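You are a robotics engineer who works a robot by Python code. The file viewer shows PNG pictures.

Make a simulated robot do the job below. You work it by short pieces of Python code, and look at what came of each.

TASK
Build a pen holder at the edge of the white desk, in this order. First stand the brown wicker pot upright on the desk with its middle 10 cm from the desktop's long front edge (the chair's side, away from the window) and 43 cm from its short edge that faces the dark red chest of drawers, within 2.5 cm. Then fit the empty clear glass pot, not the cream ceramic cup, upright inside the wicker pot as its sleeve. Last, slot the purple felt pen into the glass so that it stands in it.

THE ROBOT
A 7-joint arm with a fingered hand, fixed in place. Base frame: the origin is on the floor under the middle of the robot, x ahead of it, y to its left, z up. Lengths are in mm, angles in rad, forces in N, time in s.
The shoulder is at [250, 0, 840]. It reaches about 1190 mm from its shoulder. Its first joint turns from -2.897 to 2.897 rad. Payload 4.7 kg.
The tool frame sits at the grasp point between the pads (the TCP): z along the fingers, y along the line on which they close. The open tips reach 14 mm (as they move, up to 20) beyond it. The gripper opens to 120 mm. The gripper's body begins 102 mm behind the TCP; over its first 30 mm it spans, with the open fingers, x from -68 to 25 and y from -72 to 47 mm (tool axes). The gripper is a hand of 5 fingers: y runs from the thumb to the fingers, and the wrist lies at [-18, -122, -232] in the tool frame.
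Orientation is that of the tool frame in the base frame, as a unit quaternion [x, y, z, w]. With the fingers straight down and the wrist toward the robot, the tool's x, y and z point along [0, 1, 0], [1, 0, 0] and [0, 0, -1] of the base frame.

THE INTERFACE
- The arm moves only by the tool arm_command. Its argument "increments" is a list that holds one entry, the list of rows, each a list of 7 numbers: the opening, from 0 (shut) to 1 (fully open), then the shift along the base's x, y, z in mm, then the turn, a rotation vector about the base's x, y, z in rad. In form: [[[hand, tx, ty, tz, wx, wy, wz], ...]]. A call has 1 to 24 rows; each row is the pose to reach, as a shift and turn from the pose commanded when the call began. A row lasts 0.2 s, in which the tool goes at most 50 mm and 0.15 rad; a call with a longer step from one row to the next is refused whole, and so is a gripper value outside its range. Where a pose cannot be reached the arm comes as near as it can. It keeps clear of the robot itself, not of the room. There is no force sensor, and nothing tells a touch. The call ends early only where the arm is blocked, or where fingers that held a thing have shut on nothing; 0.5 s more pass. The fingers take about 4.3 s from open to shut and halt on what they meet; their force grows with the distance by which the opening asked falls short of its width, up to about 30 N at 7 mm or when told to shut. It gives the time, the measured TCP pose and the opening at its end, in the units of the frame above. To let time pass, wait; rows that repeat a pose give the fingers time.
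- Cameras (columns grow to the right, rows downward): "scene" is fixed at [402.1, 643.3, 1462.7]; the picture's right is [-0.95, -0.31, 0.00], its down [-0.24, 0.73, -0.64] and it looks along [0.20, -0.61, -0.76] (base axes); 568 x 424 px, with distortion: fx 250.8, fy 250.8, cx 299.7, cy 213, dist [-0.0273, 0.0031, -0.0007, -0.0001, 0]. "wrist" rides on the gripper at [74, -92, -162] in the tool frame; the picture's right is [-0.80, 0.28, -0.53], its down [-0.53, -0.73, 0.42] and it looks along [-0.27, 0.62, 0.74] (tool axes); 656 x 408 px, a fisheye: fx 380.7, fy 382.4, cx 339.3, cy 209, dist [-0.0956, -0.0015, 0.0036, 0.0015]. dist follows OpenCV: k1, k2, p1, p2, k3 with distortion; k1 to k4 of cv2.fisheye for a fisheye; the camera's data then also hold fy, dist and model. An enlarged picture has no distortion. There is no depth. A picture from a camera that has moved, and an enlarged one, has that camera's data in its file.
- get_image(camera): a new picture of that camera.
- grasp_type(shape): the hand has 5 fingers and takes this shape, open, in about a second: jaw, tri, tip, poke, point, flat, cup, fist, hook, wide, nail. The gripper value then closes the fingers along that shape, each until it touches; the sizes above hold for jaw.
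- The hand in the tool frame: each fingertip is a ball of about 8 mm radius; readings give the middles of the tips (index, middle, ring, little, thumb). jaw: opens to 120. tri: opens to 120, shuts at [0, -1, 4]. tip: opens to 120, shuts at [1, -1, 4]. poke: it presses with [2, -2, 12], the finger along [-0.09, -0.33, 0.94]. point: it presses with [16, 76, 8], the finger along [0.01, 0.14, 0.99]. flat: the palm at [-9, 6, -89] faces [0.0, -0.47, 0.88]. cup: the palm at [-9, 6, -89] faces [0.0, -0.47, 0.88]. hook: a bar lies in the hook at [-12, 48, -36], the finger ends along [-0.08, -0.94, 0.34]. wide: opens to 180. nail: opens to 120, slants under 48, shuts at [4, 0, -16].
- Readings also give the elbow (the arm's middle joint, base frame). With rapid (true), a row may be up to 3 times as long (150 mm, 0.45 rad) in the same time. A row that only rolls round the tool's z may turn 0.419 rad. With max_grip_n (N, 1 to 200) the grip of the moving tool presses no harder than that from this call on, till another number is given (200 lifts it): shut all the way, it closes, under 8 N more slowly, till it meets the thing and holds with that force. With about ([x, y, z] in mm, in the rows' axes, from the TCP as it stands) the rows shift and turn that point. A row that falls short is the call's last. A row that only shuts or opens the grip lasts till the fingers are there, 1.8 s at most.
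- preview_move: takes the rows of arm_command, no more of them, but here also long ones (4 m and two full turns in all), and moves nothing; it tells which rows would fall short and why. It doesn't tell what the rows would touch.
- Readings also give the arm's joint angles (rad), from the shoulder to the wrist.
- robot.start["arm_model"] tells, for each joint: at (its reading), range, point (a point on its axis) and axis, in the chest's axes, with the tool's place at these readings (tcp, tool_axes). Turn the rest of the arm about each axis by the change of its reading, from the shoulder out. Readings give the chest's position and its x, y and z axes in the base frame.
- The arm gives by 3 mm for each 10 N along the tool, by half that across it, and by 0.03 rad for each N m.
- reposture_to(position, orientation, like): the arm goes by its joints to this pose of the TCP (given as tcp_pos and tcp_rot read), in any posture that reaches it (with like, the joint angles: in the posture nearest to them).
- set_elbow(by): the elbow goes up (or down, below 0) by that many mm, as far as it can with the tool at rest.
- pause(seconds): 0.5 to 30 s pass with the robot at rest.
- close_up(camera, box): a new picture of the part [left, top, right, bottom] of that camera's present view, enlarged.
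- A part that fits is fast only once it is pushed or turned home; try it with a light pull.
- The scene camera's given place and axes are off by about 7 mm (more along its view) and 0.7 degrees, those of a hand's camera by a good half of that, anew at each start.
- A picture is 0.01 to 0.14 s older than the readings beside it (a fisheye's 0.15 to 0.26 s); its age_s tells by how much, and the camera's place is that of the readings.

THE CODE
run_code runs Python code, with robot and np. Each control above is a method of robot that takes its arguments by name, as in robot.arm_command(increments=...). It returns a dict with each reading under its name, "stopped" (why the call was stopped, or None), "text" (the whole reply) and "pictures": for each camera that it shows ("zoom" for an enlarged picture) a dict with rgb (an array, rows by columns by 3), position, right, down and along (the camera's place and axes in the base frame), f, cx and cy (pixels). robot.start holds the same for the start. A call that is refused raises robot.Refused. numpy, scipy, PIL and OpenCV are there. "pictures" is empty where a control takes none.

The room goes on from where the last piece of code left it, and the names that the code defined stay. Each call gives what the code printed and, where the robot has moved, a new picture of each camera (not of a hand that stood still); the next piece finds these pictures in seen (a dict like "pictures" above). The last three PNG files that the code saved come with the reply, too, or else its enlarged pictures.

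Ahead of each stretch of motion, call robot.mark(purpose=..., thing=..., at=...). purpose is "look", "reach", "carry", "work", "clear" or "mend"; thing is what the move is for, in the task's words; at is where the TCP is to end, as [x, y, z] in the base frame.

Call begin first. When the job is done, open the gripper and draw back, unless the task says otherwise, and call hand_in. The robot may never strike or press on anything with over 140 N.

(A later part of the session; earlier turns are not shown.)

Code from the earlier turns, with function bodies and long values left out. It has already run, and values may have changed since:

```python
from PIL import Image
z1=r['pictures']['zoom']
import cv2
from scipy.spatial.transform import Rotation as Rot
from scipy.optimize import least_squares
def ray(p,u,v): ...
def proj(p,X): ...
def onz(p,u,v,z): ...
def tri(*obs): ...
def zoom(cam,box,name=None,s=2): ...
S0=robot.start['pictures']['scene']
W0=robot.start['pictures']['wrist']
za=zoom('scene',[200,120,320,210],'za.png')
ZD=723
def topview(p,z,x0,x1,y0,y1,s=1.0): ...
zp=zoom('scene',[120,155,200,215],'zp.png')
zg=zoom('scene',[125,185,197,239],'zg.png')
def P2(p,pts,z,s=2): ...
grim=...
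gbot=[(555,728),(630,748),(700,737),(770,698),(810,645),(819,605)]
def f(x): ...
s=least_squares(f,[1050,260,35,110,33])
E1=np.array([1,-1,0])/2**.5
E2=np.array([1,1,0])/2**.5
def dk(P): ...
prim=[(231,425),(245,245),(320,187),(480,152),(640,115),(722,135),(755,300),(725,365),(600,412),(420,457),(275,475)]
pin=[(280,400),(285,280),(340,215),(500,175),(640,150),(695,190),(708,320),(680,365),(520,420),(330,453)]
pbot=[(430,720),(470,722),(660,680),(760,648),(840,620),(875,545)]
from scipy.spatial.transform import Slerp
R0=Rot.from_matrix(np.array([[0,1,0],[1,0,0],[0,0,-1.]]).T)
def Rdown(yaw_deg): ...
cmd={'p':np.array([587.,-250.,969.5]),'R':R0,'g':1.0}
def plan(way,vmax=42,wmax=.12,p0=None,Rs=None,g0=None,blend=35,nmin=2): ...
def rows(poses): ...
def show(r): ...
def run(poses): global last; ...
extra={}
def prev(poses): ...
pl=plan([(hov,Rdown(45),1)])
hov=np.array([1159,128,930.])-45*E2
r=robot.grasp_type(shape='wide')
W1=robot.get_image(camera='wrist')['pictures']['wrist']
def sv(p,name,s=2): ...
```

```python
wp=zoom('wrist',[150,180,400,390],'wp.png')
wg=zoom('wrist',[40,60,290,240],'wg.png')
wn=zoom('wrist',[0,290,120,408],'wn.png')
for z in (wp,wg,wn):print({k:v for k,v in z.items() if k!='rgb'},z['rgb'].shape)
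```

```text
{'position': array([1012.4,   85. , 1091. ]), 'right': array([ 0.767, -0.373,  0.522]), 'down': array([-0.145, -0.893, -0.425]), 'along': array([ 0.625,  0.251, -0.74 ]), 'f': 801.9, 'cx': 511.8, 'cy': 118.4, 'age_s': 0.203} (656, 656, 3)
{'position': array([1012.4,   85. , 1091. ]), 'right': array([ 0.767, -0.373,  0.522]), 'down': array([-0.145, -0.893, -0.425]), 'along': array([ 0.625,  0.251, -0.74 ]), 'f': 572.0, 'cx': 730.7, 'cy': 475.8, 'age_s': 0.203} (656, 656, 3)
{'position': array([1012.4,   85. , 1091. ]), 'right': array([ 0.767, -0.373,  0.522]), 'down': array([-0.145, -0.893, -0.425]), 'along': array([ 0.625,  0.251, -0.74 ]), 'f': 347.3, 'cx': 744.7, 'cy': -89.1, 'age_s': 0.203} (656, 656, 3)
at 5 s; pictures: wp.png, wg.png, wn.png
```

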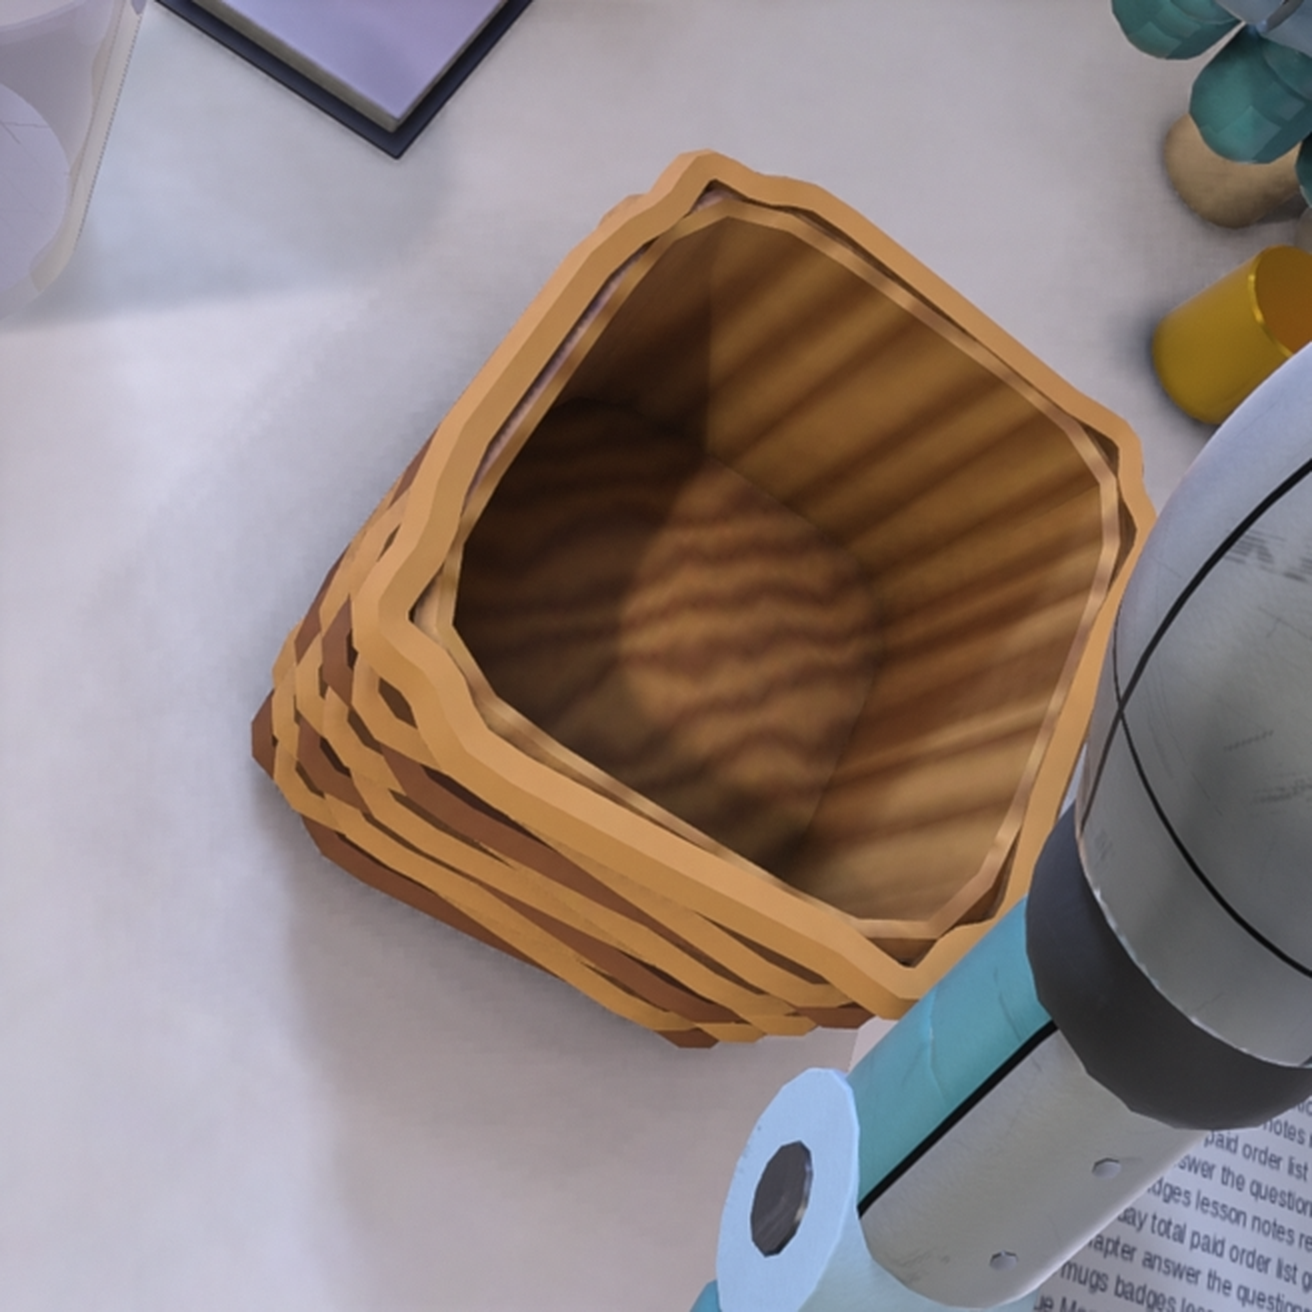

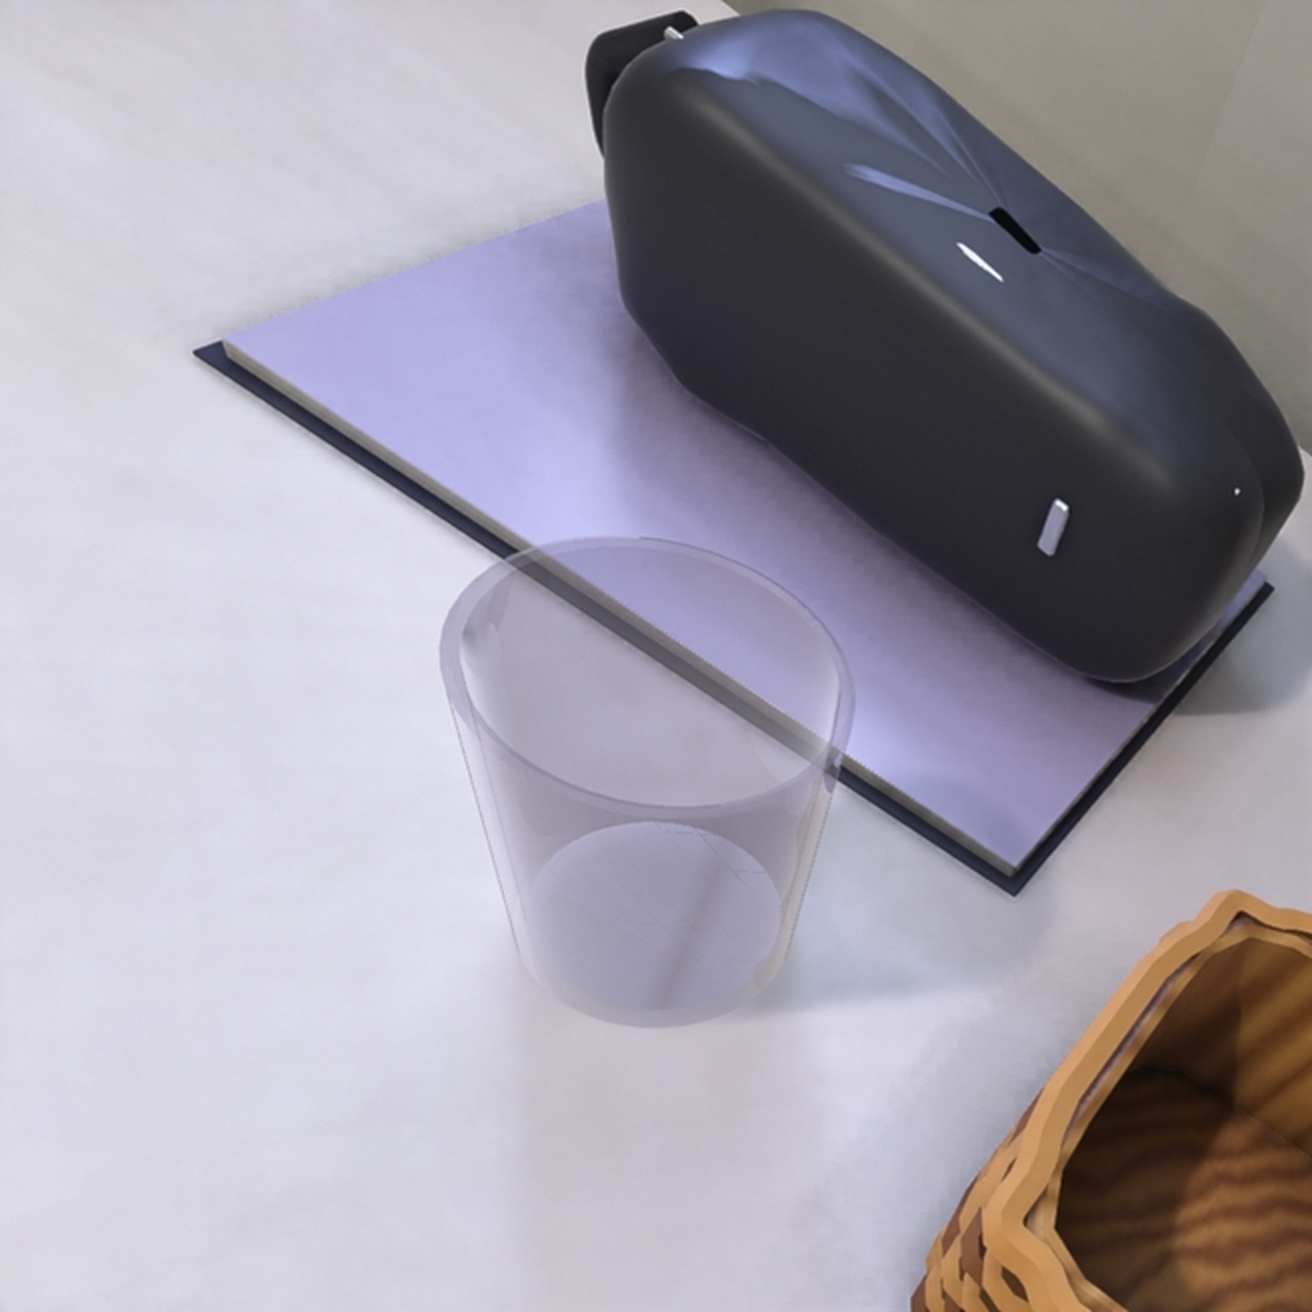

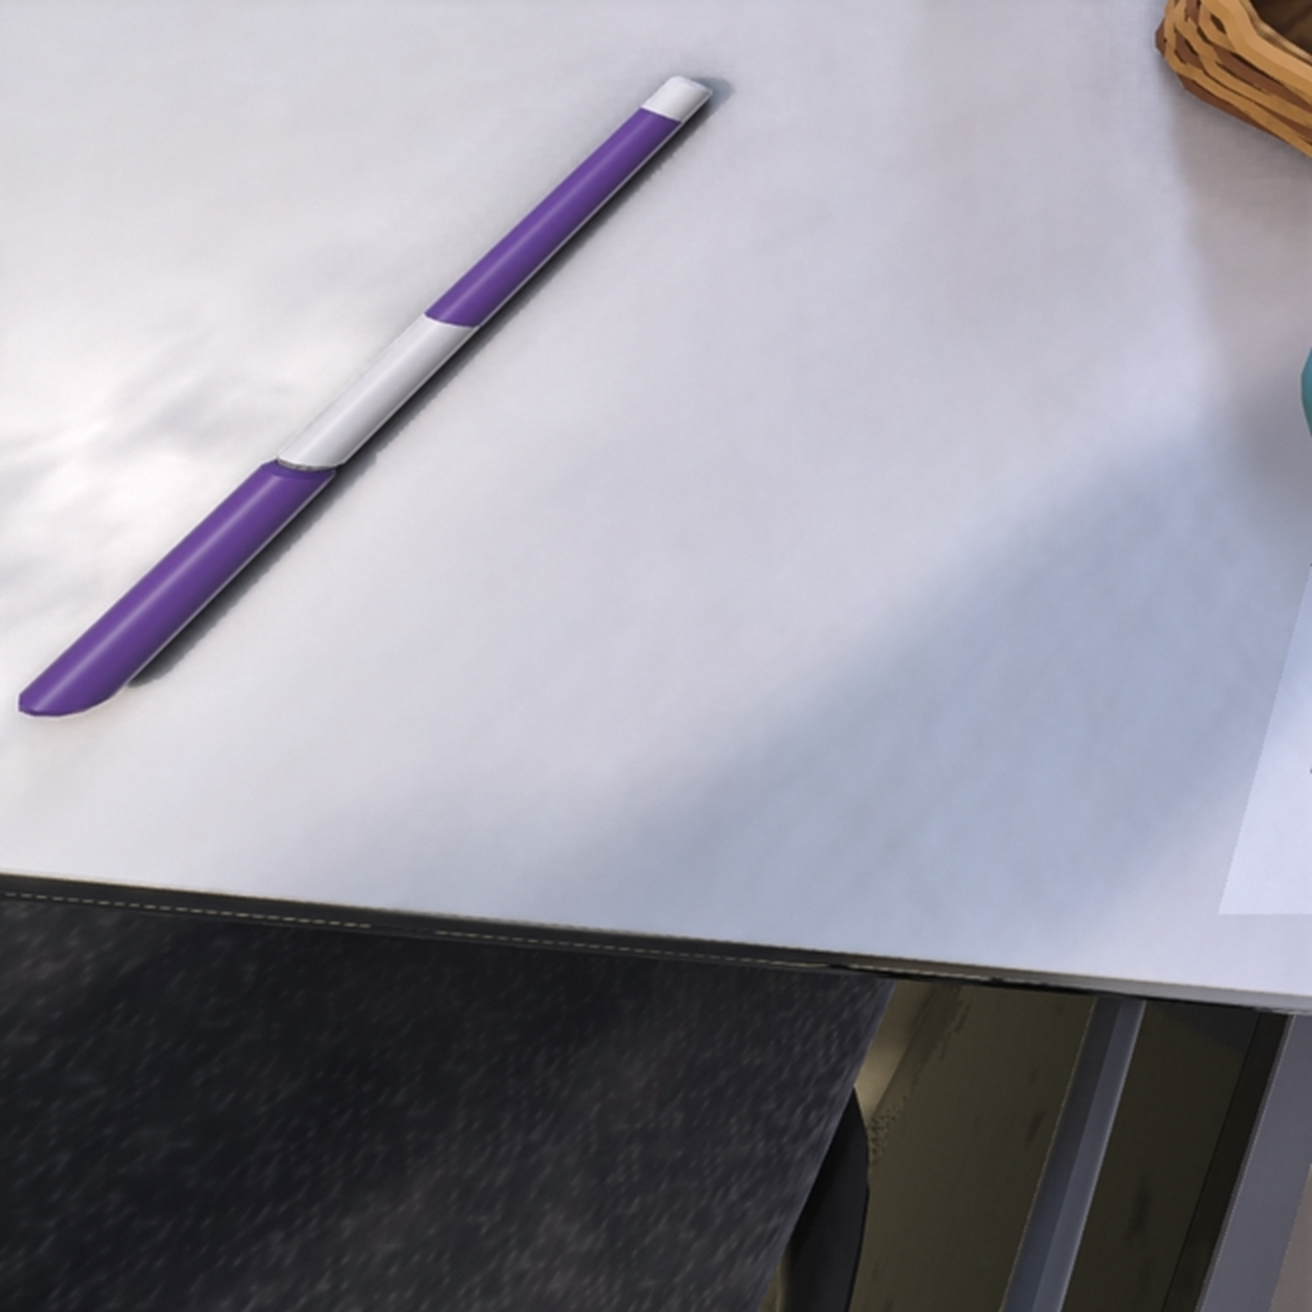

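```python
def h(p,u,v,s=2): return (p,(u+.5)/s-.5,(v+.5)/s-.5)
print('nb corner',tri(h(zg,346,521),h(wg,1016,893)))
print('nb corner2',tri(h(S0,377,695,2.5),h(wg,193,351)))
print('paper corner',tri(h(za,219,391),h(wn,1219,913),h(W0,582,138)),tri(h(wn,1219,913),h(W0,582,138)))
print('pen tip',tri((z1,360,303),h(wn,695,85)),tri((W0,132.5,9),h(wn,695,85)))
print('pen band',tri(h(za,217,813),h(wn,455,318)),tri(h(W0,264.5,62),h(wn,455,318)))
print('pen cap',tri(h(za,287,788),h(wn,311,460)),tri(h(W0,264.5,87),h(wn,311,460)))
cs=[tri(h(zp,293,463),h(wp,713,181)),tri(h(zp,268,238),h(wp,1119,447)),tri(h(zp,692,141),h(wp,910,966))]
for c in cs: print(c,dk(c[0]))
rim=[(705,150),(810,185),(960,300),(1130,425),(1155,515),(1080,770),(920,995),(800,950),(620,860),(470,770),(380,625),(378,570),(440,420),(560,270)]
for z in (822,828): print(dk(P2(wp,rim,z)).T, dk(P2(wp,[(713,181),(1119,447),(910,966),(411,617)],z)).T)
wrim=[(440,650),(470,585),(540,547),(620,536),(720,556),(800,603),(850,675),(853,725),(800,792),(700,819),(600,808),(500,762),(455,707)]
wbot=[(530,975),(580,1012),(650,1027),(720,1018),(770,987)]
def f(x,zd):
    return np.r_[np.linalg.norm(P2(wg,wrim,zd+x[3])[:,:2]-x[:2],axis=1)-x[2],np.linalg.norm(P2(wg,wbot,zd)[:,:2]-x[:2],axis=1)-x[4]]
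for zd in (720,725):
    s=least_squares(f,[1050,260,35,110,33],args=(zd,));print(s.x,s.fun)
```

```text
nb corner (array([1143.094,  259.385,  725.05 ]), [1.8, 1.8])
nb corner2 (array([961.737, 458.043, 729.326]), [1.5, 1.5])
paper corner (array([1036.521, -139.58 ,  727.502]), [5.2, 3.1, 3.8]) (array([1034.619, -140.604,  732.108]), [1.2, 1.2])
pen tip (array([938.807, 167.537, 730.377]), [1.0, 1.0]) (array([940.152, 164.536, 740.522]), [0.1, 0.1])
pen band (array([890.426, 119.628, 731.041]), [1.7, 1.7]) (array([892.898, 117.396, 741.49 ]), [0.0, 0.0])
pen cap (array([869.007,  97.834, 731.504]), [1.9, 1.9]) (array([871.237,  95.681, 739.746]), [0.4, 0.4])
(array([1166.257,  198.554,  823.912]), [1.5, 1.5]) [[684.269 965.067]]
(array([1240.561,  123.798,  820.838]), [1.5, 1.5]) [[789.671 964.747]]
(array([1154.037,   48.906,  818.664]), [0.1, 0.1]) [[781.445 850.609]]
[[680.46  702.989 743.334 791.045 803.032 801.795 783.337 759.694 725.015 696.745 673.301 668.574 664.326 668.324]
 [973.801 980.741 976.364 972.383 955.51  895.896 846.031 844.065 844.359 846.587 860.178 867.743 895.22  932.453]] [[684.932 789.987 779.874 676.856]
 [968.286 965.748 849.552 863.508]]
[[679.909 701.936 741.381 788.028 799.747 798.538 780.492 757.376 723.471 695.831 672.91  668.289 664.135 668.044]
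 [969.389 976.174 971.895 968.003 951.506 893.221 844.469 842.547 842.834 845.012 858.3   865.697 892.56  928.963]] [[684.282 786.994 777.106 676.386]
 [963.997 961.515 847.911 861.556]]
[1043.9    267.873   37.11   119.933   35.221] [-0.045  0.082 -0.03   0.323  0.041 -0.36  -0.255  0.171  0.29  -0.106 -0.213  0.295 -0.193 -0.059 -0.018 -0.231  0.275  0.033]
[1043.476  265.408   36.609  118.317   34.746] [-0.045  0.081 -0.03   0.318  0.04  -0.355 -0.251  0.169  0.287 -0.104 -0.211  0.291 -0.19  -0.058 -0.018 -0.228  0.272  0.033]
at 5 s; pictures: none, as the robot has not moved
```

```python
Rp=Rdown(41);xt=Rp.apply([1,0,0])
potc=np.array([1162.5,126,0.]);gp=potc+5*xt+[-1,0,797]
robot.mark(purpose='reach',thing='brown wicker pot',at=gp.tolist())
r=run(plan([(gp+[0,0,70],Rp,1),(gp,None,.93)],vmax=30,blend=25))
W2=robot.get_image(camera='wrist')['pictures']['wrist'];sv(W2,'w2.png')
zq=zoom('scene',[100,110,230,225],'zq.png')
```

```text
{'stopped': None, 'time_s': 7.2, 'tcp_pos': [1158.0, 131.3, 796.2], 'tcp_rot': [0.413, 0.911, 0.003, 0.001], 'opening': 168.1, 'fingertips': [[7.1, 92.5, -13.1], [-12.7, 91.7, -14.1], [-32.5, 91.5, -15.7], [-52.4, 88.3, -39.7], [-0.3, -91.6, -12.4]], 'joint angles': [-0.044, 0.773, 0.25, 0.826, 0.538, 0.834, -0.949], 'elbow': [652.3, 16.6, 1101.3]}
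at 7 s; pictures: scene, wrist, w2.png, zq.png
```

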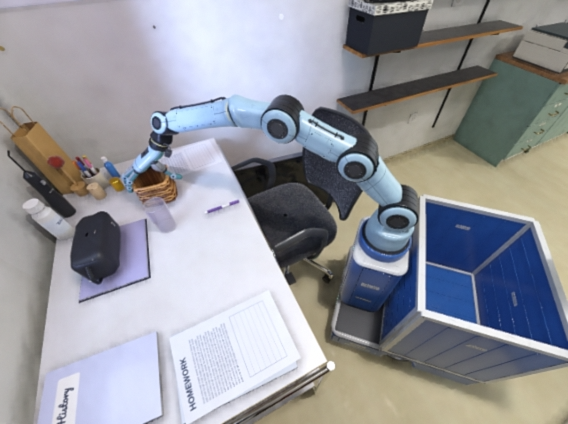

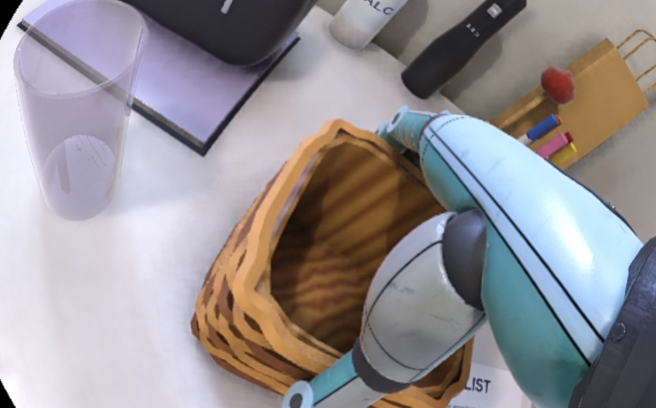

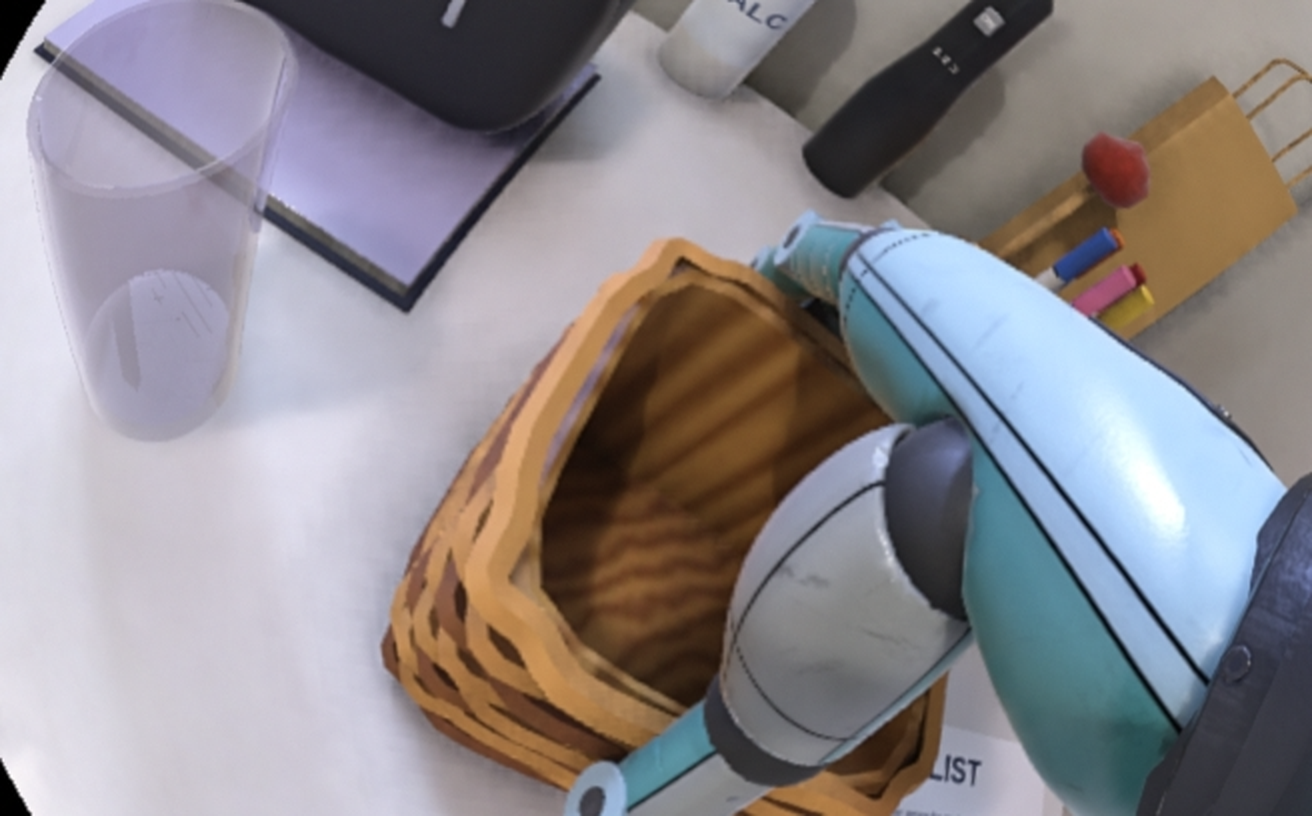

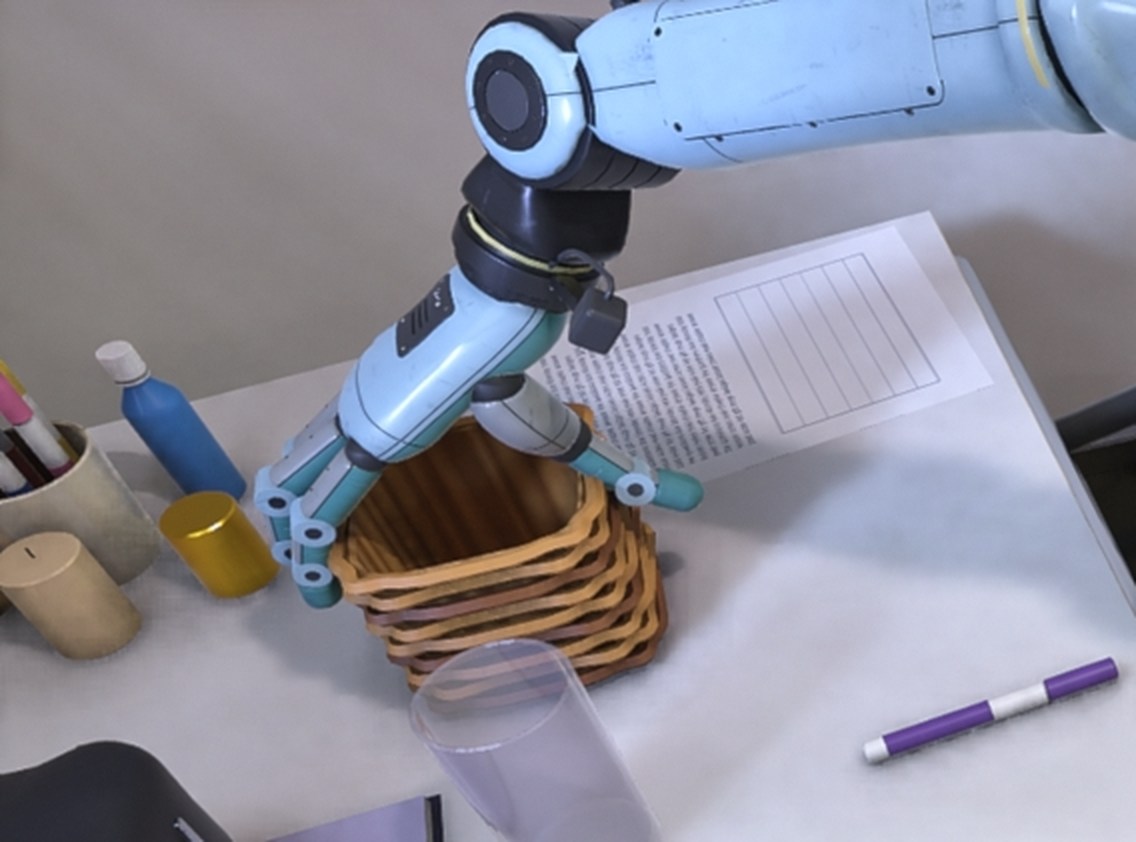

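```python
def toolray(p,r,u,v):
    o,d=ray(p,u,v);R=Rot.from_quat(r['tcp_rot']).inv()
    return R.apply(o-r['tcp_pos']),R.apply(d)
def onx(p,r,u,v,x):
    o,d=toolray(p,r,u,v);return o+d*(x-o[0])/d[0]
print('thumb IP 120',onx(W0,robot.start,288,381,10))
print('thumb IP 168',onx(W2,last,296,399,10))
print('index DIP 120',onx(W0,robot.start,348,178,16),'PIP',onx(W0,robot.start,369,163,17))
Rl=Rot.from_quat(last['tcp_rot']).inv()
X=tri(h(W2,592,799),h(zq,636,489));print(X,Rl.apply(X[0]-last['tcp_pos']))
X=tri(h(W2,792,237),h(zq,313,533));print(X,Rl.apply(X[0]-last['tcp_pos']))
print(tri(h(W2,682,258),h(wp,713,181)),tri(h(W2,510,579),h(wp,411,617)),tri(h(W2,407,312),h(wg,1016,893)))
```

```text
thumb IP 120 [ 10.    -56.294   4.069]
thumb IP 168 [ 10.    -66.379 -13.057]
index DIP 120 [16.    80.296 10.659] PIP [ 17.     72.43  -17.596]
(array([1100.753,   95.406,  810.361]), [0.2, 0.2]) [ 10.74  -66.621 -14.574]
(array([1200.55 ,  200.973,  844.792]), [2.1, 2.1]) [ 24.392  78.223 -48.085]
(array([1148.609,  188.103,  856.005]), [2.3, 2.3]) (array([1081.763,  132.911,  857.222]), [7.3, 7.3]) (array([1143.519,  260.673,  726.314]), [1.0, 1.0])
at 7 s; pictures: none, as the robot has not moved
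```

```python
zp2=zoom('scene',[120,155,200,215],'zp2.png')
wp2=zoom('wrist',[180,100,480,408],'wp2.png')
Image.fromarray(S0['rgb'][60:140,290:380]).resize((1080,960),Image.BICUBIC).save('h0.png')
```

```text
at 7 s; pictures: zp2.png, wp2.png, h0.png
```

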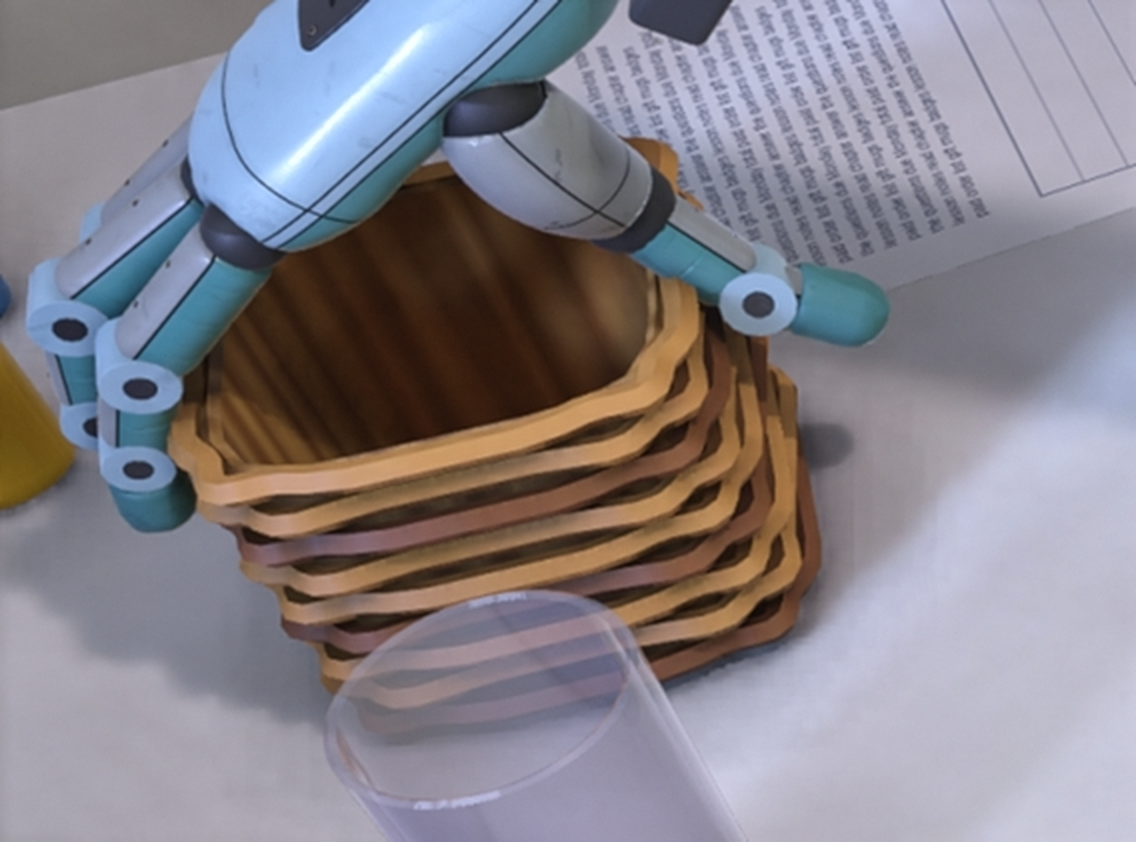

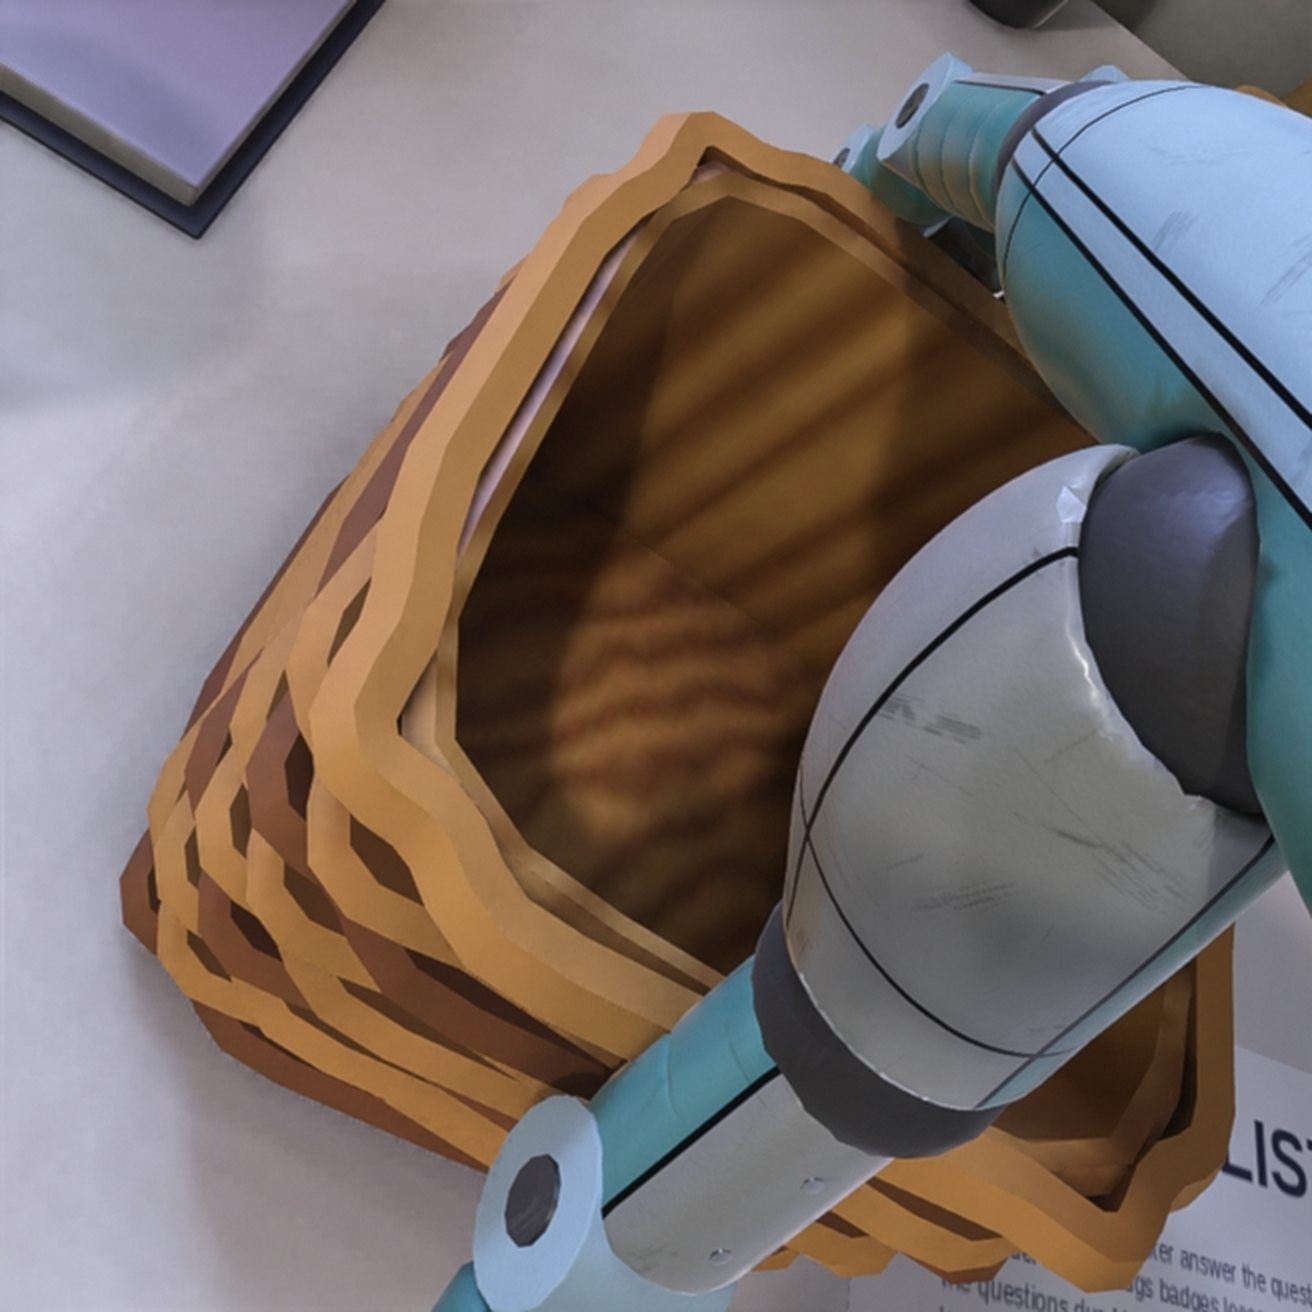

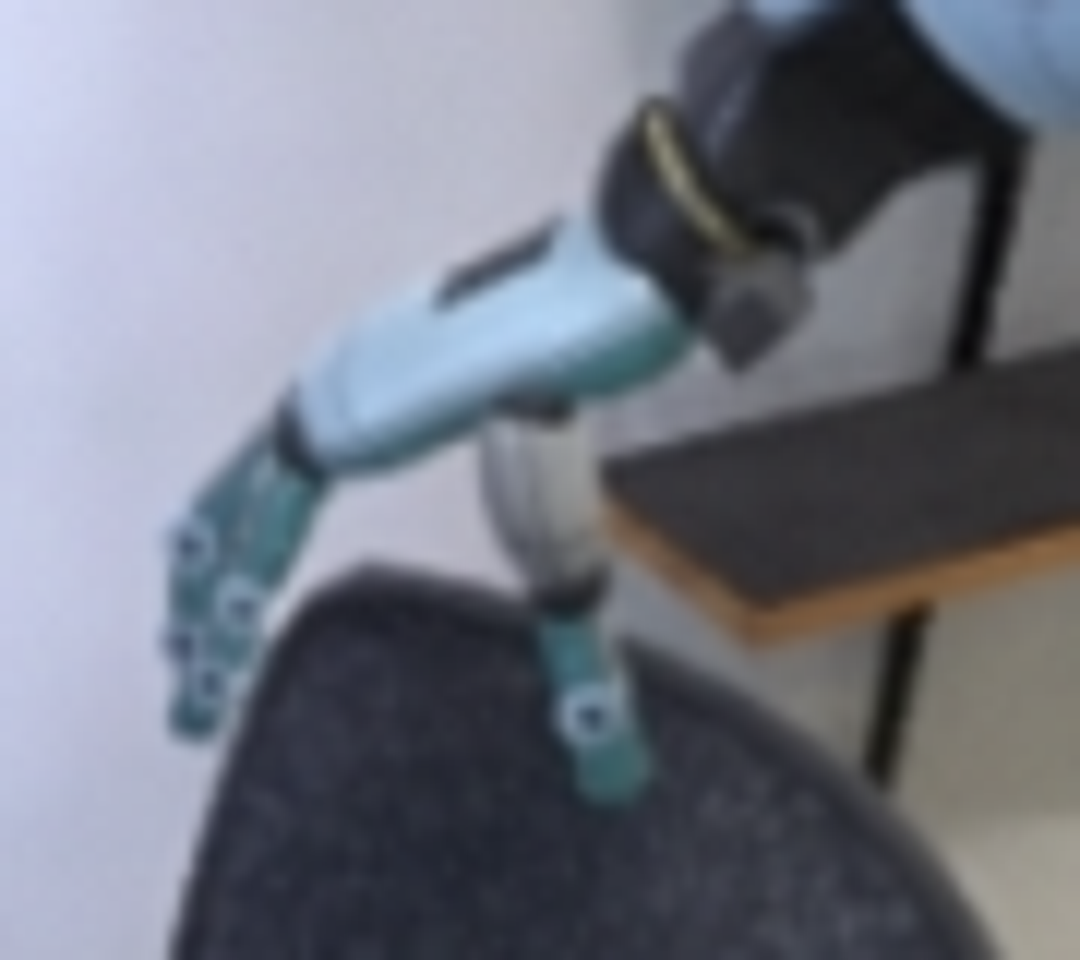

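```python
def tf(r,X): return Rot.from_quat(r['tcp_rot']).inv().apply(X[0]-r['tcp_pos']),X[1]
s0=lambda u,v:(S0,290+(u+.5)/12-.5,60+(v+.5)/12-.5)
print('120 IP',tf(robot.start,tri(s0(588,716),h(W0,577,762))))
print('120 MCP',tf(robot.start,tri(s0(565,600),h(W0,720,715))))
print('120 idx DIP',tf(robot.start,tri(s0(210,690),h(W0,697,357))))
print('120 idx PIP',tf(robot.start,tri(s0(243,607),h(W0,738,326))))
print('168 IP',tf(last,tri(h(zp2,757,304),h(wp2,532,1200))))
print('168 MCP',tf(last,tri(h(zp2,635,215),h(wp2,880,1020))))
print('168 idx PIP',tf(last,tri(h(zp2,138,388),h(wp2,911,105))))
print('168 idx DIP',tf(last,tri(h(zp2,137,470),h(wp2,842,159))))
for a,b in (((231,472),(709,145)),((659,385),(397,732))):
    X=tri(h(zp2,*a),h(wp2,*b));print(X,dk(X[0]),tf(last,X))
rim2=[(709,145),(397,732),(1110,1212),(710,111),(840,170),(1000,305),(1232,1100),(1120,1258),(680,1035),(520,930),(360,740),(440,460),(600,230)]
Q=P2(wp2,rim2,823);print(dk(Q).T);print(Rot.from_quat(last['tcp_rot']).inv().apply(Q-last['tcp_pos']).T)
```

```text
120 IP (array([ 11.041, -54.095,   1.063]), [2.6, 2.6])
120 MCP (array([ -5.427, -38.656, -26.739]), [1.4, 1.4])
120 idx DIP (array([18.626, 72.137,  6.37 ]), [2.8, 2.8])
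120 idx PIP (array([ 21.552,  60.673, -24.88 ]), [2.4, 2.4])
168 IP (array([  9.782, -66.743, -13.587]), [1.2, 1.2])
168 MCP (array([-12.917, -42.522, -35.934]), [0.7, 0.7])
168 idx PIP (array([ 24.1  ,  78.655, -47.811]), [2.2, 2.2])
168 idx DIP (array([ 21.585,  92.042, -21.389]), [2.8, 2.8])
(array([1176.312,  207.772,  827.145]), [1.9, 1.9]) [[684.861 978.695]] (array([ 45.468,  64.363, -30.511]), [1.9, 1.9])
(array([1097.922,  141.868,  821.186]), [2.9, 2.9]) [[676.032 876.664]] (array([ 47.558, -38.064, -25.194]), [2.9, 2.9])
[[687.431 676.347 780.502 685.71  710.632 746.971 802.043 782.394 717.371 696.273 673.038 668.857 676.375]
 [986.404 879.06  862.002 993.477 999.78  993.906 881.424 857.575 861.812 865.336 876.619 911.469 957.922]]
[[ 43.409  47.403 -57.649  45.591  21.138 -15.509 -77.865 -59.828   5.333  26.617  50.544  57.01   52.566]
 [ 72.198 -35.64  -45.805  79.143  87.073  83.603 -25.008 -50.098 -50.151 -48.023 -38.294  -3.795  43.051]
 [-26.318 -26.994 -27.126 -26.273 -26.239 -26.285 -27.009 -27.155 -27.112 -27.085 -27.008 -26.787 -26.495]]
at 7 s; pictures: none, as the robot has not moved
```

```python
r1={'tcp_pos':[1128.9,97.1,928.1],'tcp_rot':[0.384,0.923,0,0],'fingertips':[[6.3,96.0,-18.0],[-13.1,96.6,-16.0],[-32.8,97.3,-20.8],[-53.9,91.0,-42.8],[-1.4,-98.7,-18.4]]}
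r2=last
def tips(r): return Rot.from_quat(r['tcp_rot']).apply(r['fingertips'])+r['tcp_pos']
def over(p,pts,name,s=2,rad=8,crop=None):
    im=np.array(Image.fromarray(p['rgb']).resize((p['rgb'].shape[1]*s,p['rgb'].shape[0]*s),Image.LANCZOS))
    for X in pts:
        u=(proj(p,X)[0]+.5)*s-.5;d=(X-p['position'])@p['along']
        if d<=0 or abs(u).max()>1e4: continue
        cv2.circle(im,tuple(int(round(a)) for a in u),2,(255,0,0),-1)
        if rad: cv2.circle(im,tuple(int(round(a)) for a in u),int(rad*p['f']/d*s),(255,0,0),1)
    if crop: im=im[crop[1]*s:crop[3]*s,crop[0]*s:crop[2]*s]
    if name: Image.fromarray(im).save(name)
    return im
over(zp2,tips(r2),'o1.png')
a=over(W0,tips(robot.start),None,6,crop=(320,90,450,250));b=over(W1,tips(r1),None,6,crop=(320,90,450,250))
Image.fromarray(np.hstack([a,b])).save('o2.png')
wg2=zoom('wrist',[0,0,320,230],'wg2.png')
```

```text
at 7 s; pictures: o1.png, o2.png, wg2.png
```

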